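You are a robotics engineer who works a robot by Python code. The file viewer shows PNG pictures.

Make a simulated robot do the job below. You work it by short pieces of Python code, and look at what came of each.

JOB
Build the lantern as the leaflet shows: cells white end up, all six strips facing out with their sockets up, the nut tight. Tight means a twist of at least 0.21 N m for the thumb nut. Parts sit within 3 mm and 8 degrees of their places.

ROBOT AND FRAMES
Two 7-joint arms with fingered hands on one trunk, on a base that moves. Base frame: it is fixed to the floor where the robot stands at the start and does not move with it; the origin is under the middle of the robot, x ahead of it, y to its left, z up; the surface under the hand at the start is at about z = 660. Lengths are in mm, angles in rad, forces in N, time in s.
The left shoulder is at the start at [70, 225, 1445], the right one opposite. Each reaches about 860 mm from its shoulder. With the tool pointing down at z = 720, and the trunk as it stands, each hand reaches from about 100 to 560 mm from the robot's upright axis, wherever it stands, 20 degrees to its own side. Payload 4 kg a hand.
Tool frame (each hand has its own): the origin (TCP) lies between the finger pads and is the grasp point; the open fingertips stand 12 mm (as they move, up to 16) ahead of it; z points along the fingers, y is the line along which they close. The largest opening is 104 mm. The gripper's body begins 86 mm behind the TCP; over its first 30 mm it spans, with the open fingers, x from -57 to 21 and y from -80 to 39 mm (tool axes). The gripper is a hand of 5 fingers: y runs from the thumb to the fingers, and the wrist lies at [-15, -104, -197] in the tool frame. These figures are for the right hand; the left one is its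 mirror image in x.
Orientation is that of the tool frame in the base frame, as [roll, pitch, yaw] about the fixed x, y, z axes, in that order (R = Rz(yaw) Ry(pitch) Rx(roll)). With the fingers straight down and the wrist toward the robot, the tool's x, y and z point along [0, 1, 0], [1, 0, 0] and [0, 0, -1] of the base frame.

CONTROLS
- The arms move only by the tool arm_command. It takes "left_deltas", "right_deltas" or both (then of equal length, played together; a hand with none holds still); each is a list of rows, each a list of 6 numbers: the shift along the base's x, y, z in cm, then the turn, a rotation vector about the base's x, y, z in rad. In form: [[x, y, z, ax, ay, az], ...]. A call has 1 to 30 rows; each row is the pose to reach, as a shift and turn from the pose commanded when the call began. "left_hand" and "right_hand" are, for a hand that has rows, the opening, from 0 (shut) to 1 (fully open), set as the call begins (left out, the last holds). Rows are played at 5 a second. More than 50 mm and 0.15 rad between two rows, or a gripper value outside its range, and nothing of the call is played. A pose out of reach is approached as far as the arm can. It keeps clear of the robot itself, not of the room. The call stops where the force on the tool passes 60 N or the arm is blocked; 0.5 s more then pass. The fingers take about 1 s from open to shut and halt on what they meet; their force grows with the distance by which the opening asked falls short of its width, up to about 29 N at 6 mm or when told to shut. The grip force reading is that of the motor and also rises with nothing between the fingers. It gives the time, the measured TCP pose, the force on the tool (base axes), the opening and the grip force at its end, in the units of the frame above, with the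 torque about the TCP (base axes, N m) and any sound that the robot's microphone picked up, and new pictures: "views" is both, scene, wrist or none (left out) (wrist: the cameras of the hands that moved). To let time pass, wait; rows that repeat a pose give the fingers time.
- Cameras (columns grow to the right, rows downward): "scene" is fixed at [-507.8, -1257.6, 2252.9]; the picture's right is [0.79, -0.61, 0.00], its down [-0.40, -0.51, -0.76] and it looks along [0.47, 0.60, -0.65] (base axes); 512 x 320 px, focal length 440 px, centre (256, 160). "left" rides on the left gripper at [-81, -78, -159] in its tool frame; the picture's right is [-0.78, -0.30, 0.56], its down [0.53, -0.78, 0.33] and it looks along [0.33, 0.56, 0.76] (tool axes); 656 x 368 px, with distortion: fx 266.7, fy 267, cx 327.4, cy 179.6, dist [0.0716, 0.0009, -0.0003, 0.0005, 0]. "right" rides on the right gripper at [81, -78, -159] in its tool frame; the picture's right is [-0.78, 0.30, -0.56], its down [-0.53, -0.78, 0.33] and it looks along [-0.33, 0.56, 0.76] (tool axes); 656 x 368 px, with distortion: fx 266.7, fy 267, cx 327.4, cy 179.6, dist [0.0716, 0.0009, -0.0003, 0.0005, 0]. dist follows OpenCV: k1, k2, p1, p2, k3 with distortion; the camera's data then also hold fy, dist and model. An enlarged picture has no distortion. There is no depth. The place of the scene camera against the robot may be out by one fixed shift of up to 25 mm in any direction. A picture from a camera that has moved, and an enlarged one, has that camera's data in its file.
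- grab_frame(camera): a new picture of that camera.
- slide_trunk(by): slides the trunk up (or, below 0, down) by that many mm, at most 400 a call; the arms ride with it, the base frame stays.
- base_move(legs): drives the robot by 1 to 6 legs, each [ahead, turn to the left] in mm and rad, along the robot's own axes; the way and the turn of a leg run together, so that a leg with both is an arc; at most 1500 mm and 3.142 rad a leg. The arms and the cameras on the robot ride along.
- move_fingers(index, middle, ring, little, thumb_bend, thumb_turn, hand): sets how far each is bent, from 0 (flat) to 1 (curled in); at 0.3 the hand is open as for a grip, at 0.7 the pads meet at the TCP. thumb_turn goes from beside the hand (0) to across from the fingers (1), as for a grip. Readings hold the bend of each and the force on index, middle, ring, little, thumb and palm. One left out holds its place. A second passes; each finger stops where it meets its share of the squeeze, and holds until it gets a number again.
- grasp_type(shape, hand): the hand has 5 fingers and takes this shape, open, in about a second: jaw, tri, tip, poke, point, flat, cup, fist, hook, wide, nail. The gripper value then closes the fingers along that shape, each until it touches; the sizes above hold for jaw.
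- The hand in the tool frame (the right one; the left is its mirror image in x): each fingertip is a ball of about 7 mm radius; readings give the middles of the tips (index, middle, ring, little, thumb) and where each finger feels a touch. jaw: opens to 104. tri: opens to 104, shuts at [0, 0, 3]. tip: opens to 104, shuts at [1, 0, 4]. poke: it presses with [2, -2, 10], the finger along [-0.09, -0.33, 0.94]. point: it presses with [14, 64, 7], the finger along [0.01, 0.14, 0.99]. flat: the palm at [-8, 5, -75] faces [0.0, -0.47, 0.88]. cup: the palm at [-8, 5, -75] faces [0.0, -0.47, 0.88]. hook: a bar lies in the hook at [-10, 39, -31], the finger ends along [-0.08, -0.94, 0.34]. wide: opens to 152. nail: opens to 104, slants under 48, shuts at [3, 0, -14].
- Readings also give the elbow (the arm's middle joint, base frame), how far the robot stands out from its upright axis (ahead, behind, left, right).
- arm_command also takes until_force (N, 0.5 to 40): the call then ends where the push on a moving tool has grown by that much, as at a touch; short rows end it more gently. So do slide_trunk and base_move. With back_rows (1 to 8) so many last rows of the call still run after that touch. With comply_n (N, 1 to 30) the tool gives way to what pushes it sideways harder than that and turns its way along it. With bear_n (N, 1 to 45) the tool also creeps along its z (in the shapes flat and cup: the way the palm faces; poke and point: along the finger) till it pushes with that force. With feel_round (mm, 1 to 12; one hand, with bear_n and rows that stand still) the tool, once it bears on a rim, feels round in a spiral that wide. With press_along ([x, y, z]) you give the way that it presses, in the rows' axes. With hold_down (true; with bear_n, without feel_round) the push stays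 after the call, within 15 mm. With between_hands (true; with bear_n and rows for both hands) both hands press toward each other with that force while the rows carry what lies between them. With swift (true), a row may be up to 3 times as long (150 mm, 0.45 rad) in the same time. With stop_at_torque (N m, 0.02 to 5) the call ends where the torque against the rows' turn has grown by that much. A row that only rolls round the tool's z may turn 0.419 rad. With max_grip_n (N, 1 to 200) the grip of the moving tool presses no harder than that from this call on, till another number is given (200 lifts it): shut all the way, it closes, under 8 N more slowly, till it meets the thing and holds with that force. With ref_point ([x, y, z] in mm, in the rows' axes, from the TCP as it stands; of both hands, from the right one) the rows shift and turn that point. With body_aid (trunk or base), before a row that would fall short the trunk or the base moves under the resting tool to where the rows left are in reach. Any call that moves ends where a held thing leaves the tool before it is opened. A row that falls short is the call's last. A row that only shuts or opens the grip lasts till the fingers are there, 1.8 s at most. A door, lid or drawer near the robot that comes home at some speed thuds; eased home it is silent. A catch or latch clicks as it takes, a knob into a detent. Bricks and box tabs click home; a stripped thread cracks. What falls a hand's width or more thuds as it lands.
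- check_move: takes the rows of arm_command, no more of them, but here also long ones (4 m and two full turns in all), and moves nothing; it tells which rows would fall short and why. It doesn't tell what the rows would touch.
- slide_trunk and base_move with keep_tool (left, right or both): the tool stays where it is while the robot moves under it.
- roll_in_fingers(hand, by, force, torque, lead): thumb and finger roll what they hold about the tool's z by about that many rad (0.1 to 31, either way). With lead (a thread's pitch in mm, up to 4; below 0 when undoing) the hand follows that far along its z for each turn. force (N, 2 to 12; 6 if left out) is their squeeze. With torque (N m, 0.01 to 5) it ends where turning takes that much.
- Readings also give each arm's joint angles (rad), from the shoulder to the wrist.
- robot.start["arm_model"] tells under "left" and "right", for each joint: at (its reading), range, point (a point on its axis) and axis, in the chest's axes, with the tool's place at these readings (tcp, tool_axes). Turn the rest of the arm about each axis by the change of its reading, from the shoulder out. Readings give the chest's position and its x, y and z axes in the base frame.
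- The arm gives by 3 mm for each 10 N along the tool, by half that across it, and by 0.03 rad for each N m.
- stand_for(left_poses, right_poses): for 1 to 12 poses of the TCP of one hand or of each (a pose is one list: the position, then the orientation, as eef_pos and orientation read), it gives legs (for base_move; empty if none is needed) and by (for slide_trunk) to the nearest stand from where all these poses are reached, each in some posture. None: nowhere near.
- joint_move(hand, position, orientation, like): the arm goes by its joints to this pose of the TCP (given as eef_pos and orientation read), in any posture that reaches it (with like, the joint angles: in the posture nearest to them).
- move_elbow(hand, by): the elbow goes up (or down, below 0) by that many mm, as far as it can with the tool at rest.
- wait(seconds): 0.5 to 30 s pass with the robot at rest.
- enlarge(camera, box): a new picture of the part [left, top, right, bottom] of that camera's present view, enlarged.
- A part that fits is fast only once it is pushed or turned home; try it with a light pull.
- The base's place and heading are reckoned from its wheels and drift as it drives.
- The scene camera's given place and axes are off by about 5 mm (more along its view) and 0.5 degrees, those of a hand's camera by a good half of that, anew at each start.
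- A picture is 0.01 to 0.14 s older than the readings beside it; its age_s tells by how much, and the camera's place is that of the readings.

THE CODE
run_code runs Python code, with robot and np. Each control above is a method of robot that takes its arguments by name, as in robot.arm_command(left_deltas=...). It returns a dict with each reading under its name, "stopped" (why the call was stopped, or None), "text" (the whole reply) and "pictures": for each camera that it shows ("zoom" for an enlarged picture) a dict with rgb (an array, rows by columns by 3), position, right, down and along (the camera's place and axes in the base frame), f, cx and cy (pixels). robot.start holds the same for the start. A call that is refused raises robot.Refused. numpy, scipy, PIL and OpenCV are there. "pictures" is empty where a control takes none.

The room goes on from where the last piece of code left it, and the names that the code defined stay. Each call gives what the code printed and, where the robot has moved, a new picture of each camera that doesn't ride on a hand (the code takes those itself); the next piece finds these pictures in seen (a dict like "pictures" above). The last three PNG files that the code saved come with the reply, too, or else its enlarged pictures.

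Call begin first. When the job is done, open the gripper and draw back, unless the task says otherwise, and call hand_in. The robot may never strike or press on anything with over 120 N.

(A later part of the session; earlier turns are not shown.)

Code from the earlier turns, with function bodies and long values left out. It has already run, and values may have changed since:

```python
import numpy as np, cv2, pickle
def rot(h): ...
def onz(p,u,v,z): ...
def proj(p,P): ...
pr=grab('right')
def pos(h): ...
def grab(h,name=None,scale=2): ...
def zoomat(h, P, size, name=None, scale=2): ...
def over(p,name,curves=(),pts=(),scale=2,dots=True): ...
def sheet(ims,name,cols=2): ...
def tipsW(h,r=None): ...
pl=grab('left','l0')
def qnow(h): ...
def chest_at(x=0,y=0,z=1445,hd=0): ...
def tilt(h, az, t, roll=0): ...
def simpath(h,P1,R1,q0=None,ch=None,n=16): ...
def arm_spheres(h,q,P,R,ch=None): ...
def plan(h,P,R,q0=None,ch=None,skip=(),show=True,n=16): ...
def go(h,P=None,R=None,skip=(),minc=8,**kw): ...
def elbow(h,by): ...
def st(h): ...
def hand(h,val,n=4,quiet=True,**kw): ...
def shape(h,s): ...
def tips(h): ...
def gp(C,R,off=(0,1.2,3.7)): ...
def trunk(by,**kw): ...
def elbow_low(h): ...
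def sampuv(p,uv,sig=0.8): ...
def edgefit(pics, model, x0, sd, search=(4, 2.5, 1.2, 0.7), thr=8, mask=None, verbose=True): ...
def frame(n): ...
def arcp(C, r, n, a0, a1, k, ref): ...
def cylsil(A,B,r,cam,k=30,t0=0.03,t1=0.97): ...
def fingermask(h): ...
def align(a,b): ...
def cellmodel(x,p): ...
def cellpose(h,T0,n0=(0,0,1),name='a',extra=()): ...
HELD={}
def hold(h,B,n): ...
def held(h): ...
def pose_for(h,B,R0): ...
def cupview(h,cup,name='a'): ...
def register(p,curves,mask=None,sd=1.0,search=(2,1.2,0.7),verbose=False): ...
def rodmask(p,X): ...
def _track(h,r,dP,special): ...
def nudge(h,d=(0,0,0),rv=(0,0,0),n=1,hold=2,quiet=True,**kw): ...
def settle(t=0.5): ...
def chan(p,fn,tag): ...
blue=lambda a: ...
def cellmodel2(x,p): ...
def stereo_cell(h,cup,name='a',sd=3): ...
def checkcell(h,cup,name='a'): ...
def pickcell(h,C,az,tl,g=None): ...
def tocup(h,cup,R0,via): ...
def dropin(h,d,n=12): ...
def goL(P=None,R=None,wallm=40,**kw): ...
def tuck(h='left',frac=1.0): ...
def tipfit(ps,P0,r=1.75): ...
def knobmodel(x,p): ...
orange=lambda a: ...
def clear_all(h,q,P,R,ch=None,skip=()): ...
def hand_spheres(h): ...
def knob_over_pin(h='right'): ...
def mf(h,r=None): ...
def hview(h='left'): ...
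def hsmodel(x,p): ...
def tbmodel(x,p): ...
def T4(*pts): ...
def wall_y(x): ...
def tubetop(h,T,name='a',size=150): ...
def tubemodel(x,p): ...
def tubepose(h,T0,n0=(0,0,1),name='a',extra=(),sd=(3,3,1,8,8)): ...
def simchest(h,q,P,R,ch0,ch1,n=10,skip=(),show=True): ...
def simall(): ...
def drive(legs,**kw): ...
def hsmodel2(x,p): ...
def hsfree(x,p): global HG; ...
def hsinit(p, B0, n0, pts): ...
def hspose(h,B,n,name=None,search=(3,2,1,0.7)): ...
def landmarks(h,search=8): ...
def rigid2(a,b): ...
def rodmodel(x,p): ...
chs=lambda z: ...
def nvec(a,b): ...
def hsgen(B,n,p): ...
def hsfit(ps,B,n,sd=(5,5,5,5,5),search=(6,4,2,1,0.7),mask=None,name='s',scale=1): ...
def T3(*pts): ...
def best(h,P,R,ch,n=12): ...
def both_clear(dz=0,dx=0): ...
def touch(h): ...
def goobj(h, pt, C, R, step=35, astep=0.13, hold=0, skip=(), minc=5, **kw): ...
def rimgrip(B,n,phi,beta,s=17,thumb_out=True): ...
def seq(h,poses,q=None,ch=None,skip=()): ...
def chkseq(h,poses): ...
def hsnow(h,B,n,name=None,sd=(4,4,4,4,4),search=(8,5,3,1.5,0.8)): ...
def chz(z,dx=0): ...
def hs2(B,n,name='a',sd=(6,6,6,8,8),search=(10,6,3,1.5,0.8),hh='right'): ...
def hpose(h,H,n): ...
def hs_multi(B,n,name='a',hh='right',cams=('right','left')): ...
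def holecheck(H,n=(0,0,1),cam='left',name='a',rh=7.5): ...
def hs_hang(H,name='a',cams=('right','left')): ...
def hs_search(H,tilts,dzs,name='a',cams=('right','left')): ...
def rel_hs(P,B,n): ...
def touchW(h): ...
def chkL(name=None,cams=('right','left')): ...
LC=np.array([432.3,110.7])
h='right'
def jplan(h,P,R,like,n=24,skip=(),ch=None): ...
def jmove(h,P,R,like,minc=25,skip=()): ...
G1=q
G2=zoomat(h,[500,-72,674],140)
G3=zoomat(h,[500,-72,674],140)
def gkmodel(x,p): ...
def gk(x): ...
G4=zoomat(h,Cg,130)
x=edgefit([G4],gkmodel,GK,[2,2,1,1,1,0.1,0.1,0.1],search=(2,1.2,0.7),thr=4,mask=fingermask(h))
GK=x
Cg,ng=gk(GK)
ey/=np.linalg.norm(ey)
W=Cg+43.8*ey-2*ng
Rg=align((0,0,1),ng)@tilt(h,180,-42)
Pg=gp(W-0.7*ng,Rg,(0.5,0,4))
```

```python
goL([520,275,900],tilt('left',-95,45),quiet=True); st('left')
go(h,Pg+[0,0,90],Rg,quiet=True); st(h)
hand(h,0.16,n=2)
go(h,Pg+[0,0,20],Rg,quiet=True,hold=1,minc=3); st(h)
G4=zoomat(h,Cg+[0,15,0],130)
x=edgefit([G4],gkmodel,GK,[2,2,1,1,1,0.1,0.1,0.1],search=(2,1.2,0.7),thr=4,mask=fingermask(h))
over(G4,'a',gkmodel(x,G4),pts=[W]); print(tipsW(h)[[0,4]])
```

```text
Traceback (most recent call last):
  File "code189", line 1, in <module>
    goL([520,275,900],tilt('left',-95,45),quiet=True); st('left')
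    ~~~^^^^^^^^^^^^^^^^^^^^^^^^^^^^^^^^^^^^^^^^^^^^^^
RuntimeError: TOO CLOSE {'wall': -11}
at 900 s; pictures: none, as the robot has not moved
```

```python
print(pos('left')); st('left')
for P,R in (([540,220,880],tilt('left',-90,40)),([540,225,880],tilt('left',-75,40))): plan('left',P,R)
goL([540,222,880],tilt('left',-85,40),quiet=True); st('left')
go(h,Pg+[0,0,90],Rg,quiet=True); st(h)
hand(h,0.16,n=2)
go(h,Pg+[0,0,20],Rg,quiet=True,hold=1,minc=3); st(h)
G4=zoomat(h,Cg+[0,15,0],130)
x=edgefit([G4],gkmodel,GK,[2,2,1,1,1,0.1,0.1,0.1],search=(2,1.2,0.7),thr=4,mask=fingermask(h))
over(G4,'a',gkmodel(x,G4),pts=[W]); print(tipsW(h)[[0,4]])
```

```text
[468.8  186.27 854.61]
    left q [ 0.36  0.31  0.07  1.03  1.47 -1.56 -0.44] elbow [172.9, 329.4, 990.1] out [577.0, 270.0, 456.0, 490.0] chest [-29.1, 0.5, 1273.6]
plan left [540 220 880] q [ 0.22  0.32  0.08  1.55  0.96 -1.14  0.09] elb [130. 329. 973.] err 0.000 marg 0.45 {'rod': 62, 'cells': 69, 'wall': 22}
plan left [540 225 880] q [ 0.12  0.23  0.12  1.7   0.7  -1.05  0.36] elb [101. 302. 958.] err 0.000 marg 0.45 {'rod': 62, 'cells': 69, 'wall': 21}
    left q [ 0.18  0.3   0.09  1.6   0.89 -1.1   0.18] elbow [119.8, 322.9, 969.5] out [626.0, 270.0, 414.0, 490.0] chest [-29.3, 0.1, 1273.6]
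    right q [ 0.78  0.57 -1.61  1.48 -0.28 -0.17  0.39] elbow [240.6, -389.1, 1067.6] out [626.0, 270.0, 414.0, 454.0] chest [-29.0, 0.2, 1273.9]
    right q [ 0.56  0.44 -1.36  1.19 -0.44  0.03  0.3 ] elbow [204.3, -347.8, 1017.3] out [626.0, 270.0, 414.0, 422.0] chest [-28.9, 0.2, 1273.9]
   edgefit [502.59 -76.96 677.47   0.12  -6.71  47.62  39.83   3.91] inl [66, 74, 23, 19]
[[501.75 -16.19 703.18]
 [502.17 -48.2  700.23]]
at 907 s; pictures: scene, a.png
```

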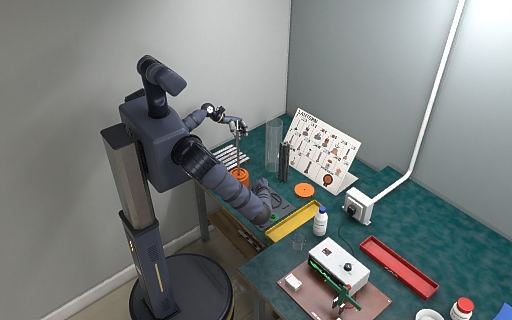

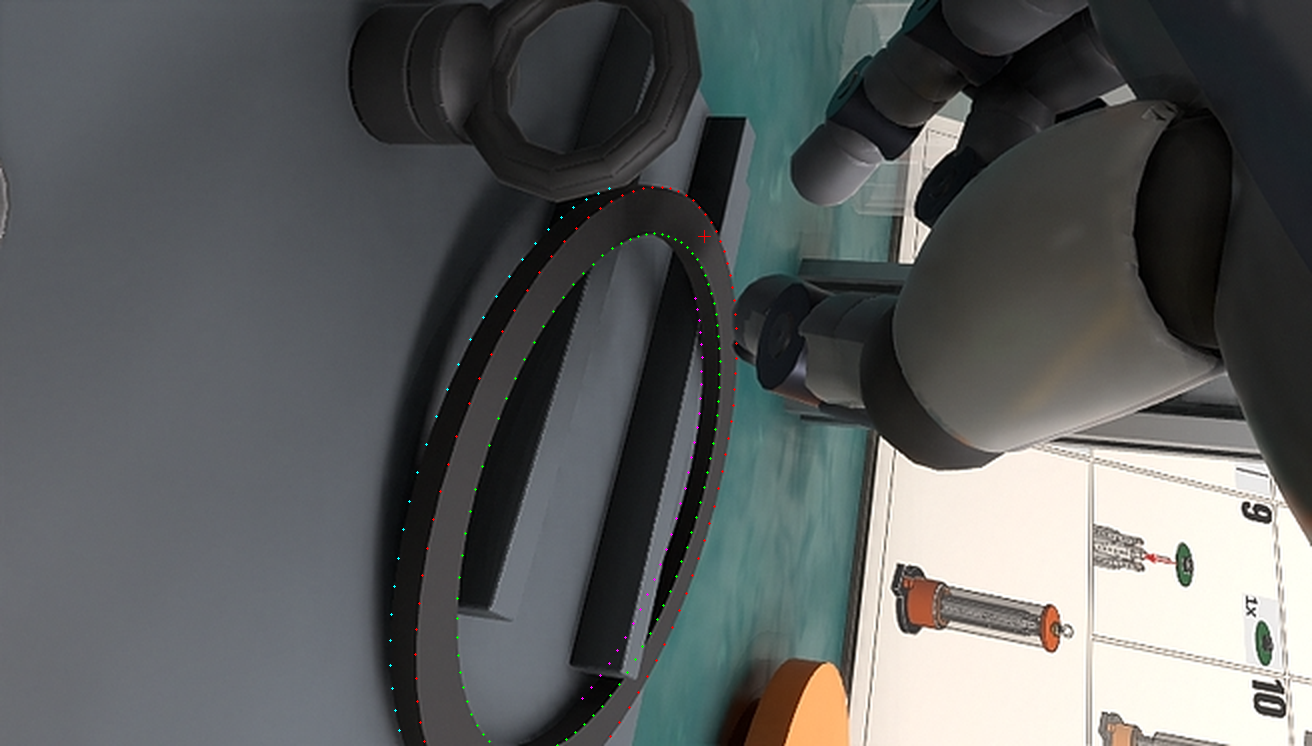

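```python
GK=x; Cg,ng=gk(GK); W=Cg+43.8*ey-2*ng
Pg=gp(W-0.5*ng,Rg,(0.5,0,3.5))
r=go(h,Pg,Rg,minc=-5,step=5,until_force=3,hold=1); touch(h)
hand(h,0.1,n=2); hand(h,0.0,n=5,max_grip_n=6); tips(h); touch(h)
nudge(h,(0,0,14),n=3,hold=2); touch(h)
def gkfit(C,n,cams=('right',),name='a',sd=(2,2,2,3,3),search=(4,2,1.2,0.7),size=130):
    ps=[zoomat(c,C,size) for c in cams]; ms=[fingermask(c) for c in ('right','left')]
    x=edgefit(ps,gkmodel,[*C,50*n[0]/n[2],50*n[1]/n[2],47.7,39.9,3.9],[*sd,0.03,0.03,0.03],search=search,thr=4,mask=lambda p,X: ms[0](p,X)|ms[1](p,X))
    if name: sheet([over(p,None,gkmodel(x,p),scale=2 if len(ps)==1 else 1.4) for p in ps],name,len(ps))
    return gk(x)
Cg,ng=gkfit(Cg+[0,0,14],ng); hold(h,Cg,ng); print(Cg,ng,HELD[h])
```

```text
right pos [499.9 -32.2 682.7] rpy [169.7  41.3 173.1] F [-0.7, 0.0, 0.3] T [0.03, -0.02, -0.02] gap 16.3 ff [0.1, 0.0, 0.1, 0.0, 0.0, 0.0]
    elbow [196.6, -331.3, 1004.3] pred [ 196. -334. 1004.] q [ 0.51  0.38 -1.3   1.09 -0.46  0.09  0.26] {'table': 8}
   touch None F [0.1, 0.0, 0.1, 0.0, 0.0, 0.0] gap 16.3 ft [-0.7  0.   0.3]
   gap 10.0 tips [[0.4, 8.2, 3.2], [-8.8, -2.8, -58.8], [-25.7, -5.1, -64.2], [-38.0, -5.0, -70.4], [-0.4, -9.1, 1.6]] F [3.6, 0.0, 0.0, 0.1, 4.0, 0.0] bend [0.7, 1.0, 1.0, 1.0, 0.67, 1.0]
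   touch [[1.1, 3.1, 3.5], None, None, None, [0.9, -2.8, 1.5]] F [3.6, 0.0, 0.0, 0.1, 4.0, 0.0] gap 10.0 ft [-0.02 -0.17  0.02]
   touch [[0.6, 2.6, 3.2], None, None, None, [1.7, -3.0, 1.9]] F [3.8, 0.1, 0.0, 0.0, 3.8, 0.1] gap 9.9 ft [-0.05  0.    0.02]
   edgefit [497.49 -77.86 692.7    0.5   -5.1   47.7   39.9    3.9 ] inl [19, 20, 27, 3]
[497.49 -77.86 692.7 ] [ 0.01 -0.1   0.99] (array([  1.43, -44.81,  -2.93]), array([-0.67,  0.03, -0.74]))
at 913 s; pictures: scene, a.png
```

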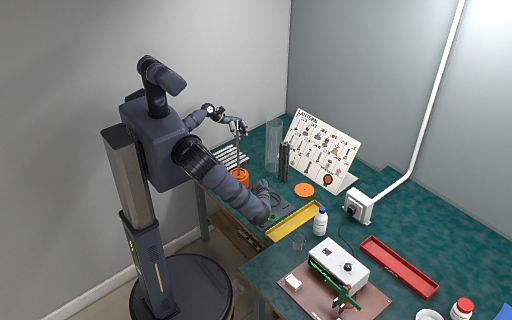

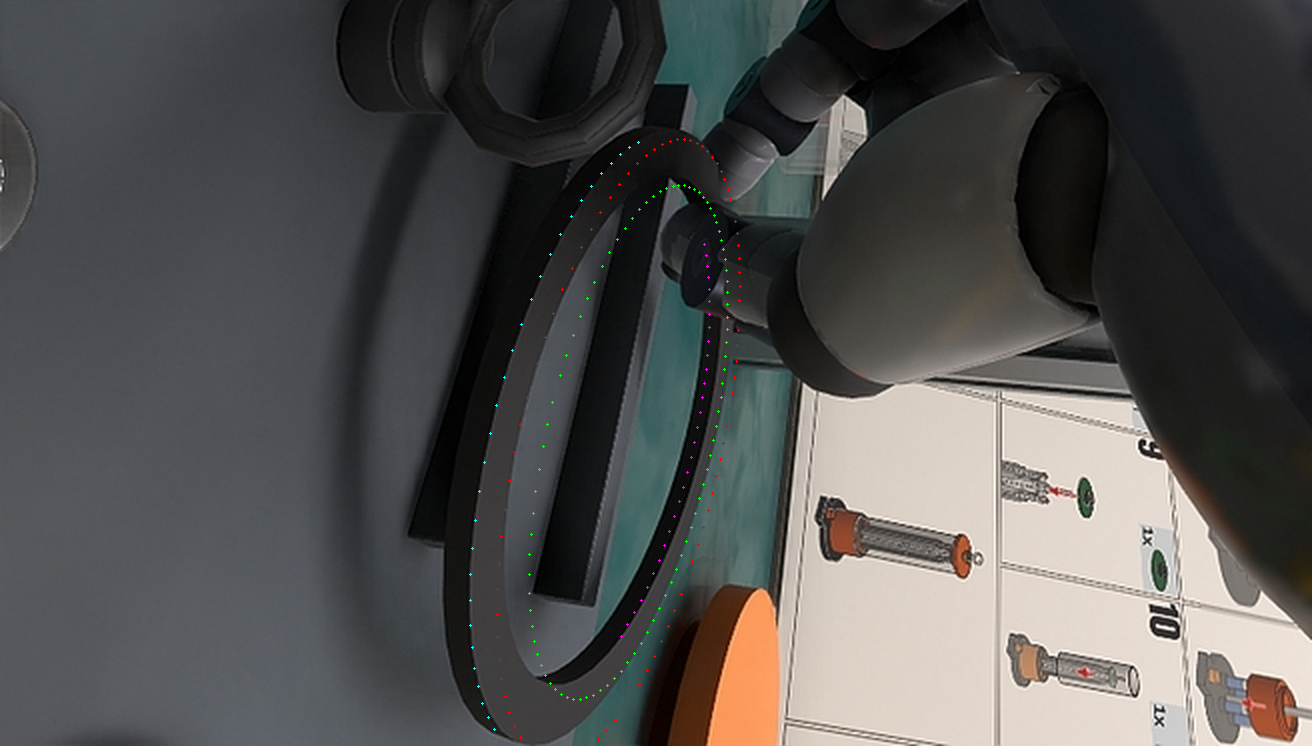

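```python
def escore(ps,curves_fn,mk=None,cap=25):
    s=0
    for p in ps:
        for c in curves_fn(p):
            uv=np.atleast_2d(proj(p,c)); t=np.gradient(uv,axis=0); t/=np.linalg.norm(t,axis=1,keepdims=True)+1e-9; nn=np.c_[-t[:,1],t[:,0]]
            G=np.minimum(np.linalg.norm(sampuv(p,uv+1.0*nn)-sampuv(p,uv-1.0*nn),axis=-1),cap)
            s+=(G*(~mk(p,c) if mk else 1)).sum()
    return s
def multifit(ps,model,x0,sd,spread,N=14,search=(4,2,1.2,0.7),thr=4,mask=None,cap=25,seed=0):
    rs=np.random.RandomState(seed); res=[]; x0=np.array(x0,float)
    for k in range(N):
        xs=x0+(rs.randn(len(x0))*np.array(spread) if k else 0)
        try: x=edgefit(ps,model,xs,sd,search=search,thr=thr,mask=mask,verbose=False)
        except Exception as e: continue
        res.append((escore(ps,lambda p:model(x,p),mask,cap),x))
    res.sort(key=lambda r:-r[0]); print('   scores',[int(r[0]) for r in res[:6]])
    return edgefit(ps,model,res[0][1],sd,search=search[-2:],thr=thr,mask=mask)
def bothmask():
    ms=[fingermask(c) for c in ('right','left')]; return lambda p,X: ms[0](p,X)|ms[1](p,X)
def gkfit(C,n,cams=('right',),name='a',spread=(3,2,3,3,3),size=135,N=14):
    ps=[zoomat(c,C,size) for c in cams]
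    x=multifit(ps,gkmodel,[*C,50*n[0]/n[2],50*n[1]/n[2],47.7,39.9,3.9],[3,3,3,4,4,0.03,0.03,0.03],[*spread,0,0,0],N=N,mask=bothmask(),cap=15)
    if name: sheet([over(p,None,gkmodel(x,p),scale=2 if len(ps)==1 else 1.4) for p in ps],name,len(ps))
    return gk(x)
go(h,pos(h)+[0,0,90],quiet=True,step=25,minc=3,hold=1); touch(h)
Cg,ng=held(h); Cg,ng=gkfit(Cg+[1,1,-3],ng+[0,-0.05,0],cams=('right','left')); hold(h,Cg,ng); print(Cg,ng,HELD[h])
```

```text
touch [[0.7, 2.8, 2.5], None, None, None, [0.7, -2.9, 2.8]] F [3.8, 0.1, 0.0, 0.0, 3.8, 0.0] gap 9.9 ft [-1.  -0.9 -0.7]
   scores [3701, 3700, 3377, 3284, 3198, 2727]
   edgefit [496.84 -75.6  779.07   0.57  -6.82  47.73  39.82   3.89] inl [35, 34, 30, 8, 35, 31, 8, 10]
[496.84 -75.6  779.07] [ 0.01 -0.14  0.99] (array([  4.56, -43.18,  -0.61]), array([-0.67, -0.  , -0.74]))
at 914 s; pictures: scene, a.png
```

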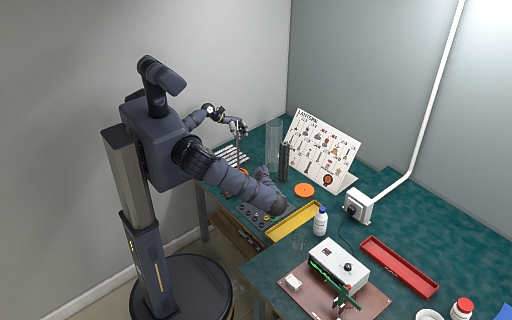

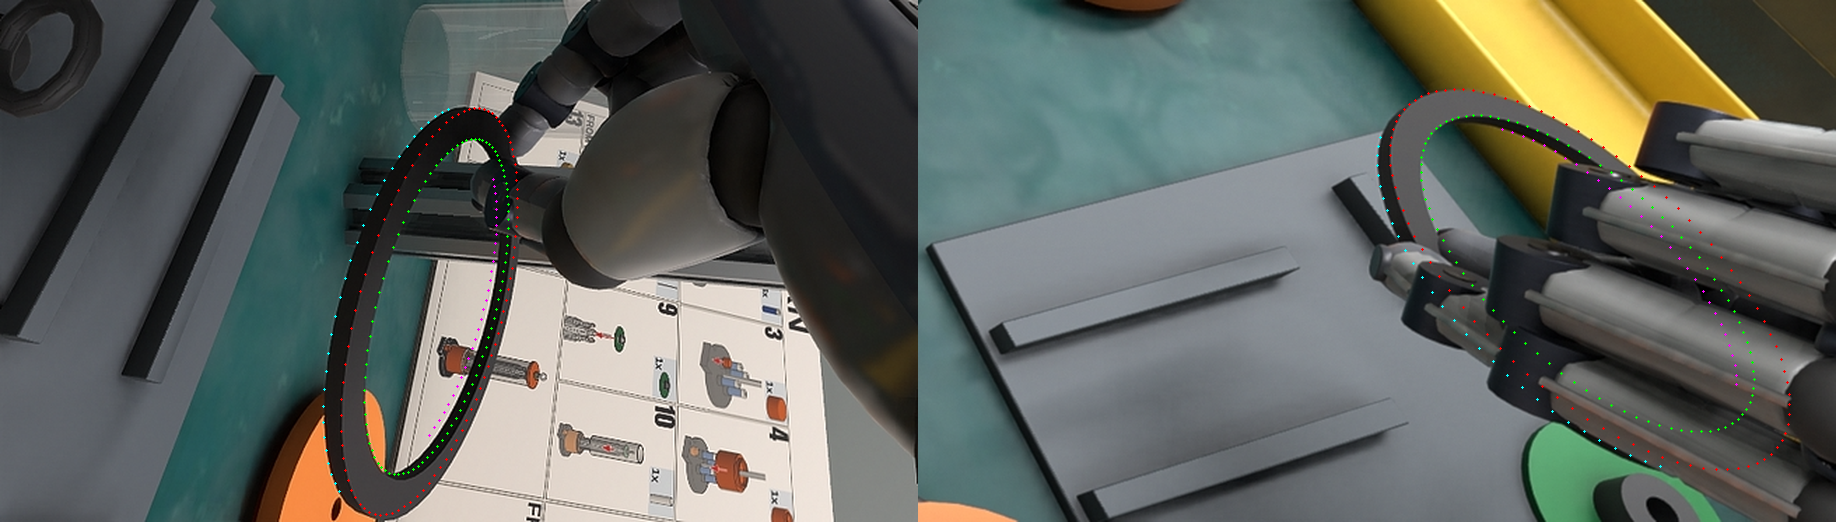

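```python
ptG=HELD[h][0]; Rg=rot(h)
trunk(110)
goobj(h,ptG,[440,-60,1000],Rg); goobj(h,ptG,[430,-20,1122],Rg); st(h)
goobj(h,ptG,[LC[0]-5,LC[1],1122],Rg,skip=('rod',),step=25,hold=1); touch(h); st(h)
p=grab(h,'a')
print({k:round(v) for k,v in clear_all(h,qnow(h),pos(h)-[0,0,200],rot(h),chz(1200)).items()})
```

```text
left pos [539.5 221.2 989.3] rpy [179.8  40.2  94.8] F [-0.1, 0.6, 0.1] T [0.01, -0.04, 0.02] gap 32.2 ff [0.1, 0.1, 0.1, 0.0, 0.0, 0.1]
right pos [501.1 -32.9 895.6] rpy [170.1  41.5 173.4] F [-0.2, 1.2, -0.5] T [0.02, -0.02, 0.01] gap 9.9 ff [3.8, 0.1, 0.0, 0.1, 3.8, 0.1]
   chest [-29.6, -0.3, 1386.0] [-880.0, 60.0]
    right q [ 1.4   0.63 -1.8   2.22  0.29 -0.76  0.36] elbow [309.9, -408.4, 1329.6] out [626.0, 270.0, 414.0, 472.0] chest [-28.1, -0.7, 1384.0]
   touch [[1.2, 3.0, 3.6], None, None, None, [1.5, -3.6, 1.8]] F [3.6, 0.0, 0.0, 0.1, 3.8, 0.0] gap 9.9 ft [-0.8  0.2  0.2]
    right q [ 1.36  0.21 -1.75  1.96  0.31 -0.92  0.42] elbow [357.1, -275.8, 1312.5] out [626.0, 270.0, 413.0, 337.0] chest [-29.2, -0.1, 1385.5]
{'rod': 3, 'core': 212, 'tube': 190, 'bottle': 213, 'glass': 242, 'base': 235, 'cells': 152, 'table': 256, 'bench2': 325, 'wall': 279, 'leaf': 395}
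at 920 s; pictures: scene, a.png
```

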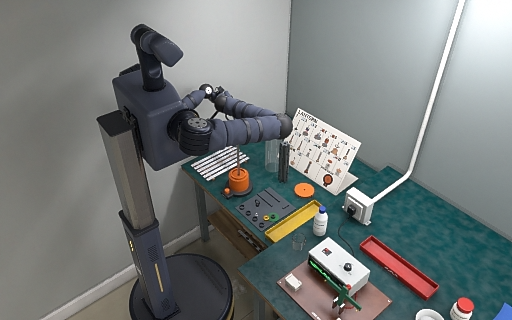

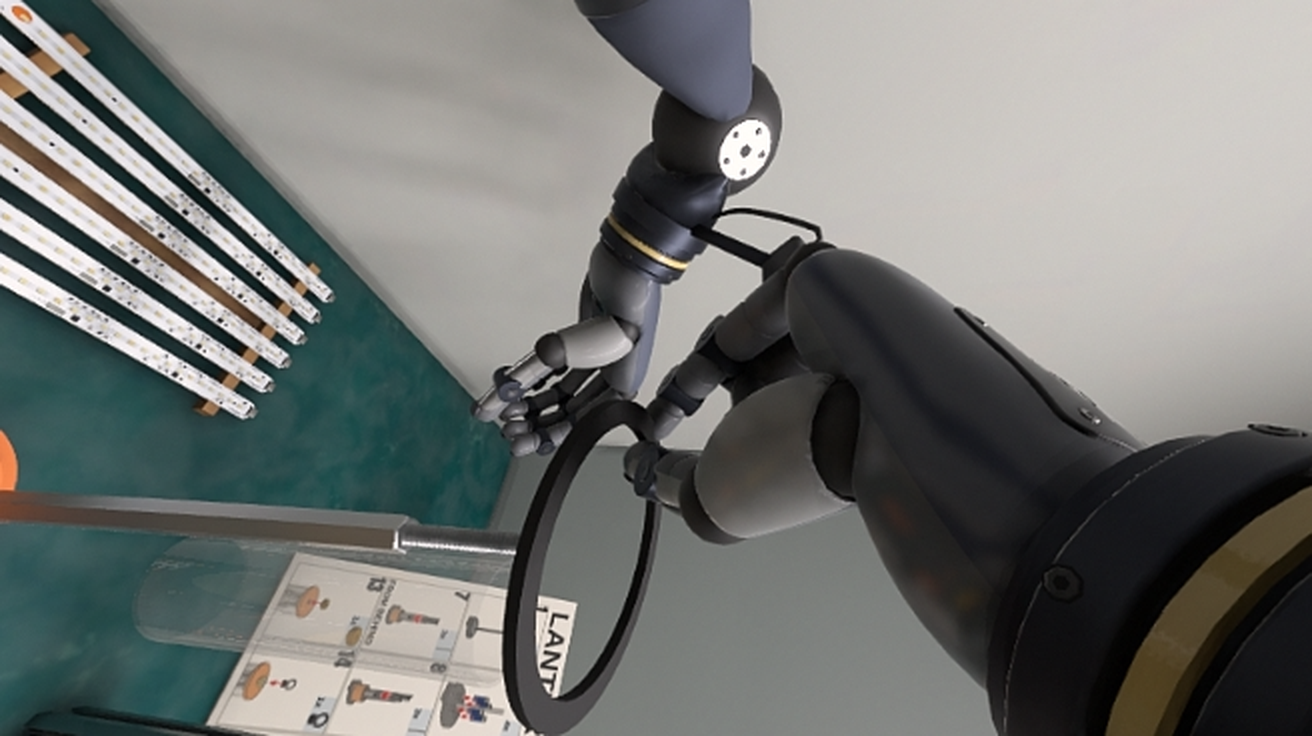

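```python
r=goobj(h,ptG,[LC[0]-5,LC[1],1000],Rg,skip=('rod',),step=12,until_force=3)
if not r['stopped']:
    r=trunk(-110,until_force=3)
if not r['stopped']:
    r=goobj(h,ptG,[LC[0]-2,LC[1],792],Rg,skip=('rod','cells'),step=12,until_force=3,hold=1)
touch(h); st(h)
Cg,ng=gkfit(*held(h),cams=('right','left'),spread=(1.5,1.5,1.5,2,2),N=8); hold(h,Cg,ng); print(Cg,ng,HELD[h])
def lipmodel(x,p):
    C=np.array([x[0],x[1],x[2]]); cam=p['position']; z=np.array([0,0,1.])
    return [arcp(C+[0,0,11],39.6,z,0,355,70,cam),arcp(C+[0,0,11],34,z,0,355,70,cam),arcp(C,50,z,-100,100,60,cam)]+cylsil(C-[0,0,72],C,50,cam)
pr=zoomat(h,[*LC,750],140); pl=zoomat('left',[*LC,750],140)
xr=edgefit([pr],lipmodel,[*LC,754.3],[2,2,2],search=(3,1.5,0.7),mask=bothmask()); xl=edgefit([pl],lipmodel,[*LC,754.3],[2,2,2],search=(3,1.5,0.7),mask=bothmask())
sheet([over(pr,None,lipmodel(xr,pr),scale=1.4),over(pl,None,lipmodel(xl,pl),scale=1.4)],'b')
```

```text
left pos [540.4 221.9 879.5] rpy [179.8  40.2  94.9] F [-0.3, -0.4, 0.8] T [0.02, -0.02, -0.02] gap 32.2 ff [0.0, 0.0, 0.0, 0.0, 0.0, 0.1]
right pos [430.8 152.7 898. ] rpy [169.5  41.  172.9] F [0.1, 0.9, -0.4] T [-0.02, -0.03, 0.01] gap 8.3 ff [4.3, 0.1, 0.0, 0.1, 4.1, 0.1]
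   chest [-28.1, 0.2, 1278.2] [-770.0, 170.0]
   touch [[0.6, 3.0, 2.8], None, None, None, [0.2, -3.2, 1.7]] F [4.2, 0.1, 0.1, 0.0, 4.2, 0.0] gap 8.3 ft [-0.5 -0.6 -0.1]
    right q [ 0.89  0.15 -1.84  1.48 -0.26 -0.6   0.56] elbow [293.3, -256.5, 1068.0] out [626.0, 270.0, 414.0, 322.0] chest [-29.6, -0.8, 1274.4]
Traceback (most recent call last):
  File "code194", line 7, in <module>
    Cg,ng=gkfit(*held(h),cams=('right','left'),spread=(1.5,1.5,1.5,2,2),N=8); hold(h,Cg,ng); print(Cg,ng,HELD[h])
          ~~~~~^^^^^^^^^^^^^^^^^^^^^^^^^^^^^^^^^^^^^^^^^^^^^^^^^^^^^^^^^^^^^
  File "code192", line 21, in gkfit
    ps=[zoomat(c,C,size) for c in cams]
        ~~~~~~^^^^^^^^^^
ValueError: out of view 497.84116976126217 391.60108167277474
at 937 s; pictures: scene, 1315_zoom.png
```

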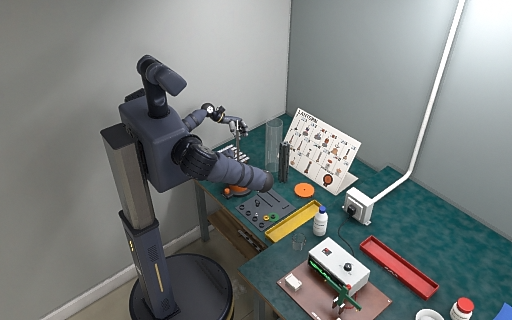

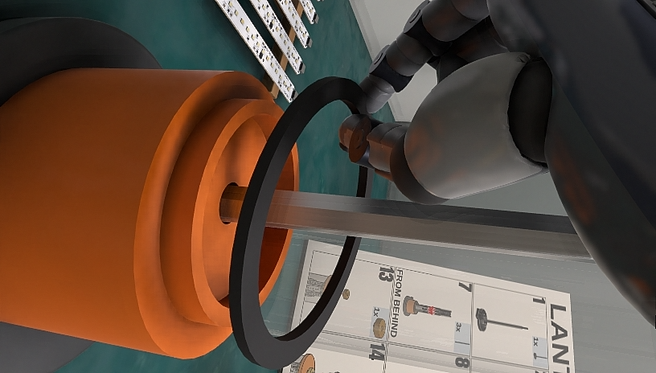

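```python
goL([545,205,870],tilt('left',-125,32),quiet=True,hold=1); st('left')
Cg,ng=gkfit(*held(h),cams=('right','left'),spread=(1.5,1.5,1.5,2,2),N=8); hold(h,Cg,ng); print(Cg,ng,HELD[h])
def lipmodel(x,p):
    C=np.array([x[0],x[1],x[2]]); cam=p['position']; z=np.array([0,0,1.])
    return [arcp(C+[0,0,11],39.6,z,0,355,70,cam),arcp(C+[0,0,11],34,z,0,355,70,cam),arcp(C,50,z,-100,100,60,cam)]+cylsil(C-[0,0,72],C,50,cam)
pr=zoomat(h,[*LC,750],140); pl=zoomat('left',[*LC,750],140)
xr=edgefit([pr],lipmodel,[*LC,754.3],[2,2,2],search=(3,1.5,0.7),mask=bothmask()); xl=edgefit([pl],lipmodel,[*LC,754.3],[2,2,2],search=(3,1.5,0.7),mask=bothmask())
sheet([over(pr,None,lipmodel(xr,pr),scale=1.4),over(pl,None,lipmodel(xl,pl),scale=1.4)],'b')
```

```text
left q [ 0.53  0.38 -0.14  1.15  1.19 -1.4  -0.48] elbow [218.5, 345.4, 1022.3] out [649.0, 270.0, 423.0, 323.0] chest [-29.5, -0.5, 1275.7]
   scores [4609, 4609, 4609, 4609, 4555, 3794]
   edgefit [429.99 110.53 792.33  -0.64  -7.48  47.86  40.07   3.88] inl [61, 67, 30, 13, 40, 47, 19, 13]
[429.99 110.53 792.33] [-0.01 -0.15  0.99] (array([  4.82, -43.43,  -0.81]), array([-0.65, -0.01, -0.76]))
   edgefit [431.49 111.77 753.74] inl [42, 44, 59, 30, 30]
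   edgefit [431.55 111.53 752.77] inl [10, 27, 39, 0, 28]
at 939 s; pictures: scene, a.png, b.png
```

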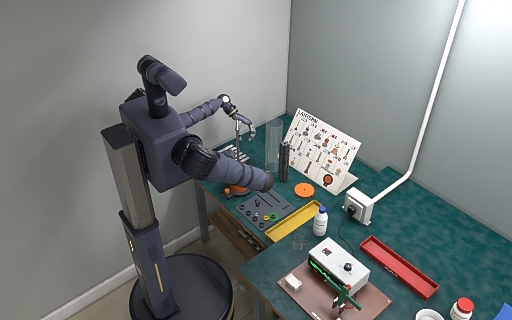

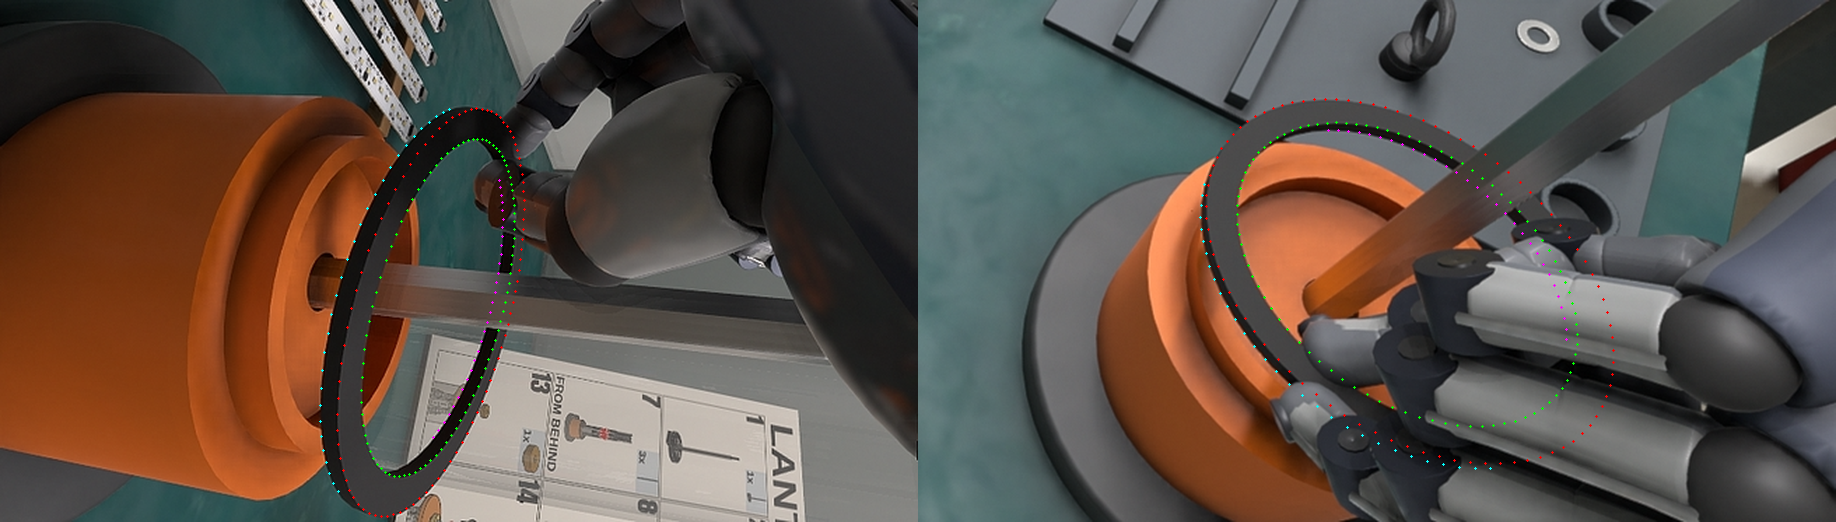

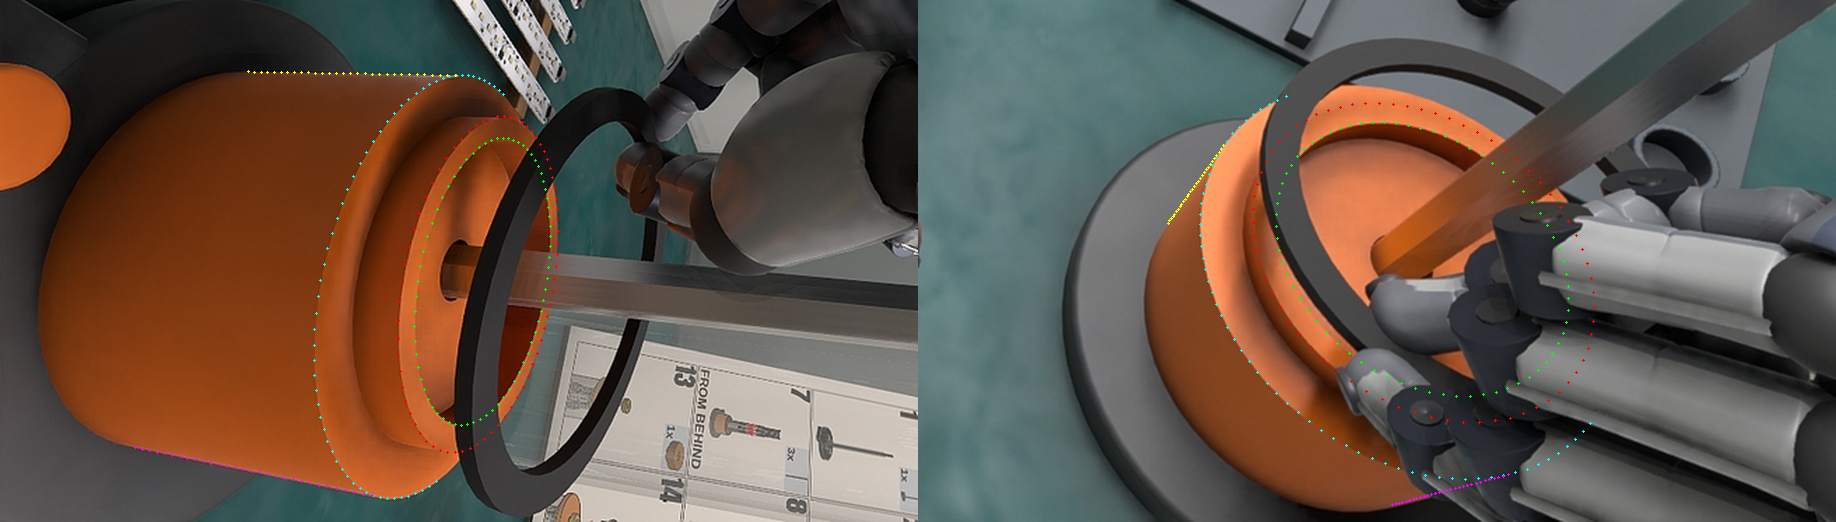

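```python
LIP=np.array([431.5,111.75,764.7])
ptG=HELD[h][0]; nT=np.array([0,-0.10,1.]); nT/=np.linalg.norm(nT)
Rg=align(ng,nT)@rot(h)
goobj(h,ptG,[LIP[0],LIP[1]-2,777],Rg,skip=('rod','cells'),step=5,astep=0.02,hold=1)
Cg,ng=gkfit(*held(h),cams=('right',),spread=(1,1,1,1,1),N=6,name=None); hold(h,Cg,ng); print(Cg,ng)
ptG=HELD[h][0]
r=goobj(h,ptG,[LIP[0],LIP[1]-1.8,770.3],rot(h),skip=('rod','cells'),step=1.5,until_force=2,hold=0); touch(h)
r=nudge(h,(0,2.1,0),n=3,hold=2); touch(h)
Cg,ng=gkfit(*held(h),cams=('right','left'),spread=(1,1,1,1,1),N=6); print(Cg,ng); print(tipsW(h)[[0,4]])
```

```text
scores [2628, 2628, 2628, 2628, 2628, 1657]
   edgefit [430.19 109.3  777.08   0.09  -5.02  47.68  39.92   3.88] inl [63, 68, 30, 14]
[430.19 109.3  777.08] [ 0.   -0.1   0.99]
   touch [[0.9, 3.2, 3.6], None, None, None, [0.9, -4.9, 4.5]] F [3.9, 0.0, 0.1, 0.0, 5.1, 0.1] gap 8.4 ft [-0.5 -0.3  1.1]
   touch [[1.1, 3.3, 3.0], None, None, None, [2.3, -8.6, 6.2]] F [3.5, 0.1, 0.0, 0.1, 6.8, 0.1] gap 8.4 ft [-0.09 -1.8   3.26]
   scores [4547, 4545, 3537, 3362, 3294, 3262]
   edgefit [434.53 111.53 771.59   0.35  -2.95  47.76  39.96   3.9 ] inl [46, 59, 30, 13, 45, 45, 19, 15]
[434.53 111.53 771.59] [ 0.01 -0.06  1.  ]
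[[438.39 164.01 774.12]
 [438.61 146.26 773.94]]
at 942 s; pictures: scene, a.png
```

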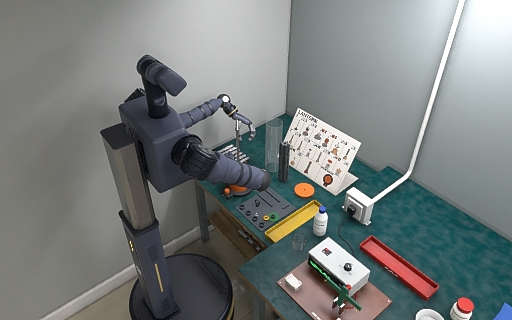

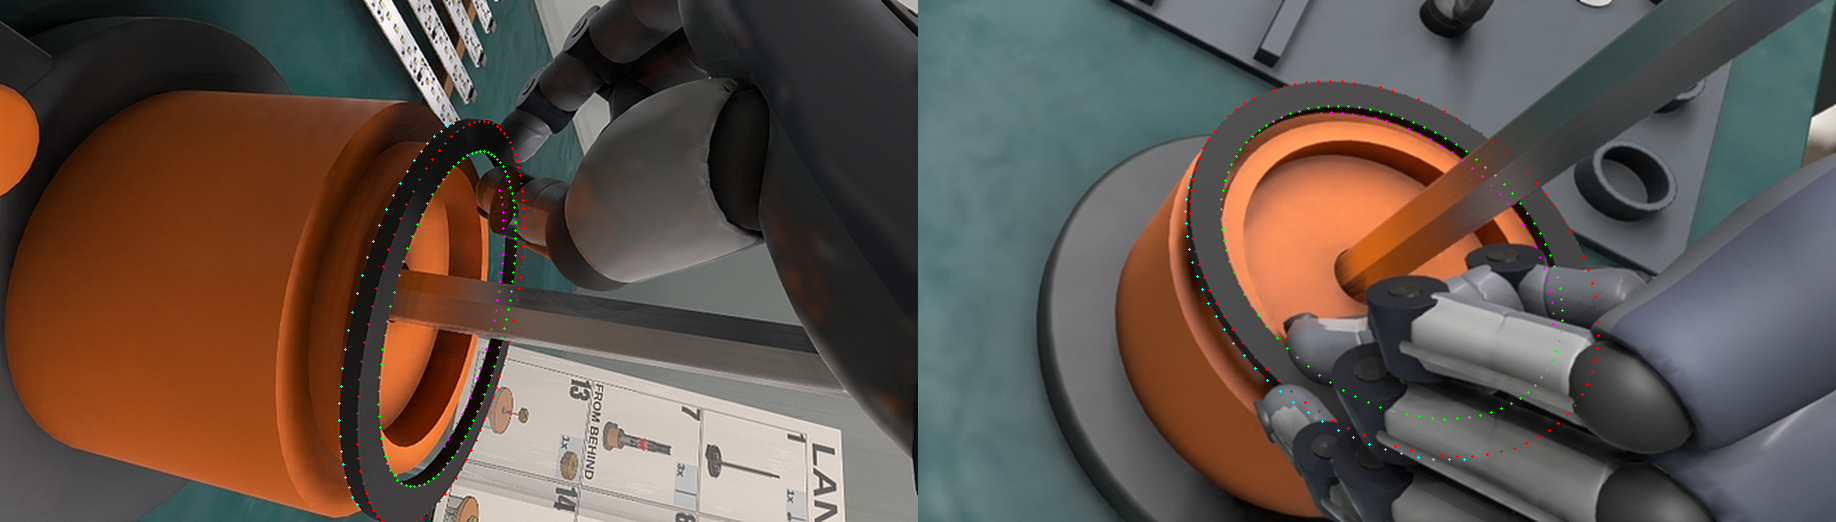

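```python
nudge(h,(0,-1,5),n=2,hold=2); touch(h)
def ringlip(name='a',cams=('right','left')):
    Cg,ng=gkfit(*held(h),cams=cams,spread=(1.5,1.5,1,1.5,1.5),N=8,name=name); hold(h,Cg,ng)
    ps=[zoomat(c,[*LIP[:2],750],140) for c in cams]; xl=edgefit(ps,lipmodel,[*LIP[:2],753.7],[1,1,1],search=(1.5,0.7),mask=bothmask())
    print('   ring',Cg,ng,'rel lip top',Cg-xl-[0,0,11]); return Cg,ng,xl+[0,0,11]
hold(h,Cg+[0,-1,4.5],ng); Cg,ng,L_=ringlip(None)
nT=np.array([0,-0.17,1.]); nT/=np.linalg.norm(nT)
goobj(h,HELD[h][0],[L_[0],L_[1]-3.5,L_[2]+13.5],align(ng,nT)@rot(h),skip=('rod','cells'),step=2,astep=0.02,hold=2)
Cg,ng,L_=ringlip('a'); print(tipsW(h)[[0,4]])
```

```text
touch [[1.2, 4.3, 3.2], None, None, None, [0.8, -2.7, 2.8]] F [3.1, 0.1, 0.1, 0.1, 3.1, 0.0] gap 7.0 ft [ 0.11 -0.11 -0.26]
   scores [2647, 2589, 2585, 2546, 2431, 2428]
   edgefit [432.05 108.37 773.58   2.49  -4.42  47.75  39.88   3.93] inl [22, 19, 13, 4, 10, 22, 8, 0]
   edgefit [432.67 111.65 753.98] inl [17, 62, 47, 30, 30, 4, 2, 29, 1, 23]
   ring [432.05 108.37 773.58] [ 0.05 -0.09  0.99] rel lip top [-0.62 -3.27  8.61]
   scores [2873, 2836, 2574, 2521, 2435, 2405]
   edgefit [436.9  109.42 778.66  -1.09 -12.99  47.71  39.86   3.92] inl [16, 20, 8, 14, 8, 13, 9, 3]
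   edgefit [432.6  111.8  754.01] inl [31, 38, 25, 30, 12, 10, 4, 38, 0, 25]
   ring [436.9  109.42 778.66] [-0.02 -0.25  0.97] rel lip top [ 4.3  -2.37 13.65]
[[439.22 161.72 787.59]
 [437.67 144.84 785.54]]
at 945 s; pictures: scene, a.png
```

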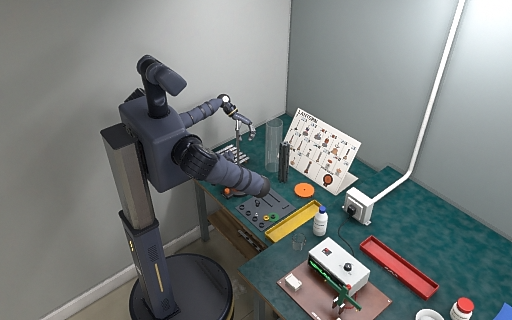

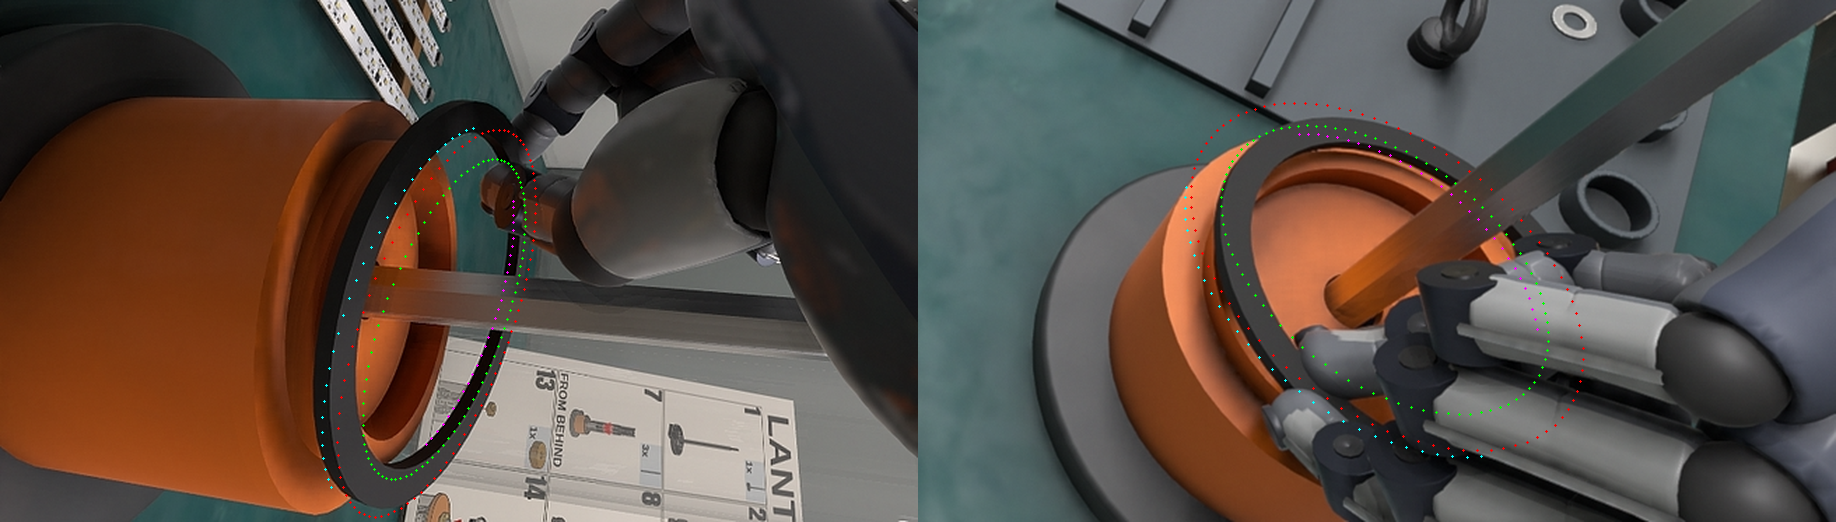

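```python
Cg,ng=gkfit(np.array([430,110,776.]),np.array([0,-0.22,1.]),cams=('right','left'),spread=(4,2,3,4,4),N=30); hold(h,Cg,ng); print(Cg,ng,HELD[h]); touch(h)
```

```text
scores [4474, 4468, 4461, 3601, 3465, 3071]
   edgefit [428.53 111.84 779.04  -4.06  -9.15  47.75  39.95   3.9 ] inl [63, 66, 30, 14, 31, 27, 13, 11]
[428.53 111.84 779.04] [-0.08 -0.18  0.98] (array([  8.8 , -42.66,  -3.17]), array([-0.63, -0.02, -0.78]))
   touch [[1.7, 3.9, 3.3], None, None, None, [1.2, -2.9, 2.1]] F [4.3, 0.0, 0.0, 0.0, 4.4, 0.0] gap 6.2 ft [ 0.21  0.13 -0.21]
at 945 s; pictures: a.png
```

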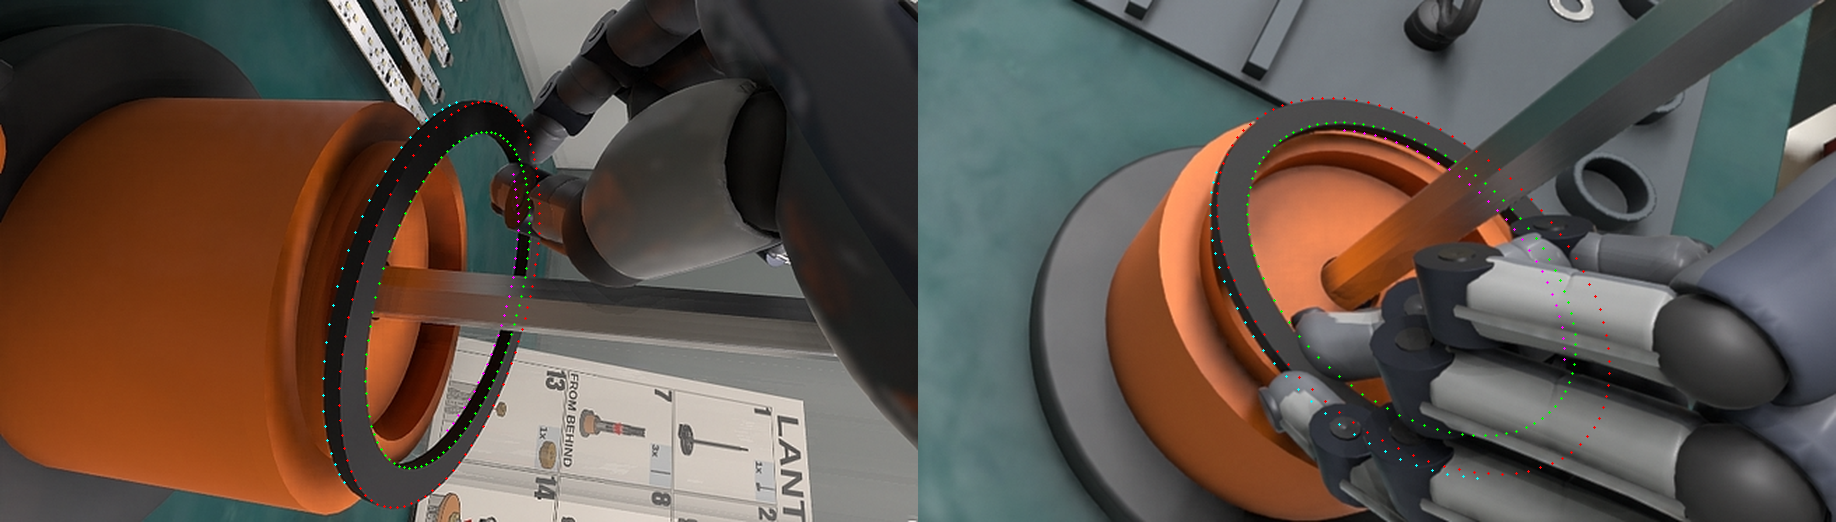

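```python
L_=np.array([432.3,111.75,764.9]); nT=np.array([0,-0.18,1.]); nT/=np.linalg.norm(nT)
goobj(h,HELD[h][0],[L_[0],L_[1]-3.5,778.5],align(ng,nT)@rot(h),skip=('rod','cells'),step=2,astep=0.02,hold=2)
Cg,ng=gkfit(*held(h),cams=('right','left'),spread=(2,1.5,1.5,2,2),N=14,name=None); hold(h,Cg,ng); print(Cg,ng)
r=goobj(h,HELD[h][0],[L_[0],L_[1]-3.2,772.0],rot(h),skip=('rod','cells'),step=1.5,hold=2); touch(h)
Cg,ng=gkfit(*held(h),cams=('right','left'),spread=(2,1.5,1.5,2,2),N=14); hold(h,Cg,ng); print(Cg,ng,tipsW(h)[[0,4]])
```

```text
scores [4501, 4501, 4501, 4500, 4500, 4500]
   edgefit [432.74 108.55 778.43  -0.3   -9.13  47.74  39.95   3.89] inl [49, 56, 28, 11, 39, 33, 15, 14]
[432.74 108.55 778.43] [-0.01 -0.18  0.98]
   touch [[0.8, 3.2, 3.3], None, None, None, [0.9, -3.5, 2.5]] F [4.5, 0.0, 0.0, 0.0, 4.5, 0.0] gap 4.9 ft [ 0.24  0.21 -0.46]
   scores [4156, 3932, 3108, 3045, 3019, 3003]
   edgefit [436.33 107.62 774.34  -0.65  -6.54  47.7   39.85   3.9 ] inl [34, 39, 26, 6, 20, 21, 6, 13]
[436.33 107.62 774.34] [-0.01 -0.13  0.99] [[442.16 158.73 778.91]
 [441.39 140.68 779.06]]
at 948 s; pictures: scene, a.png
```

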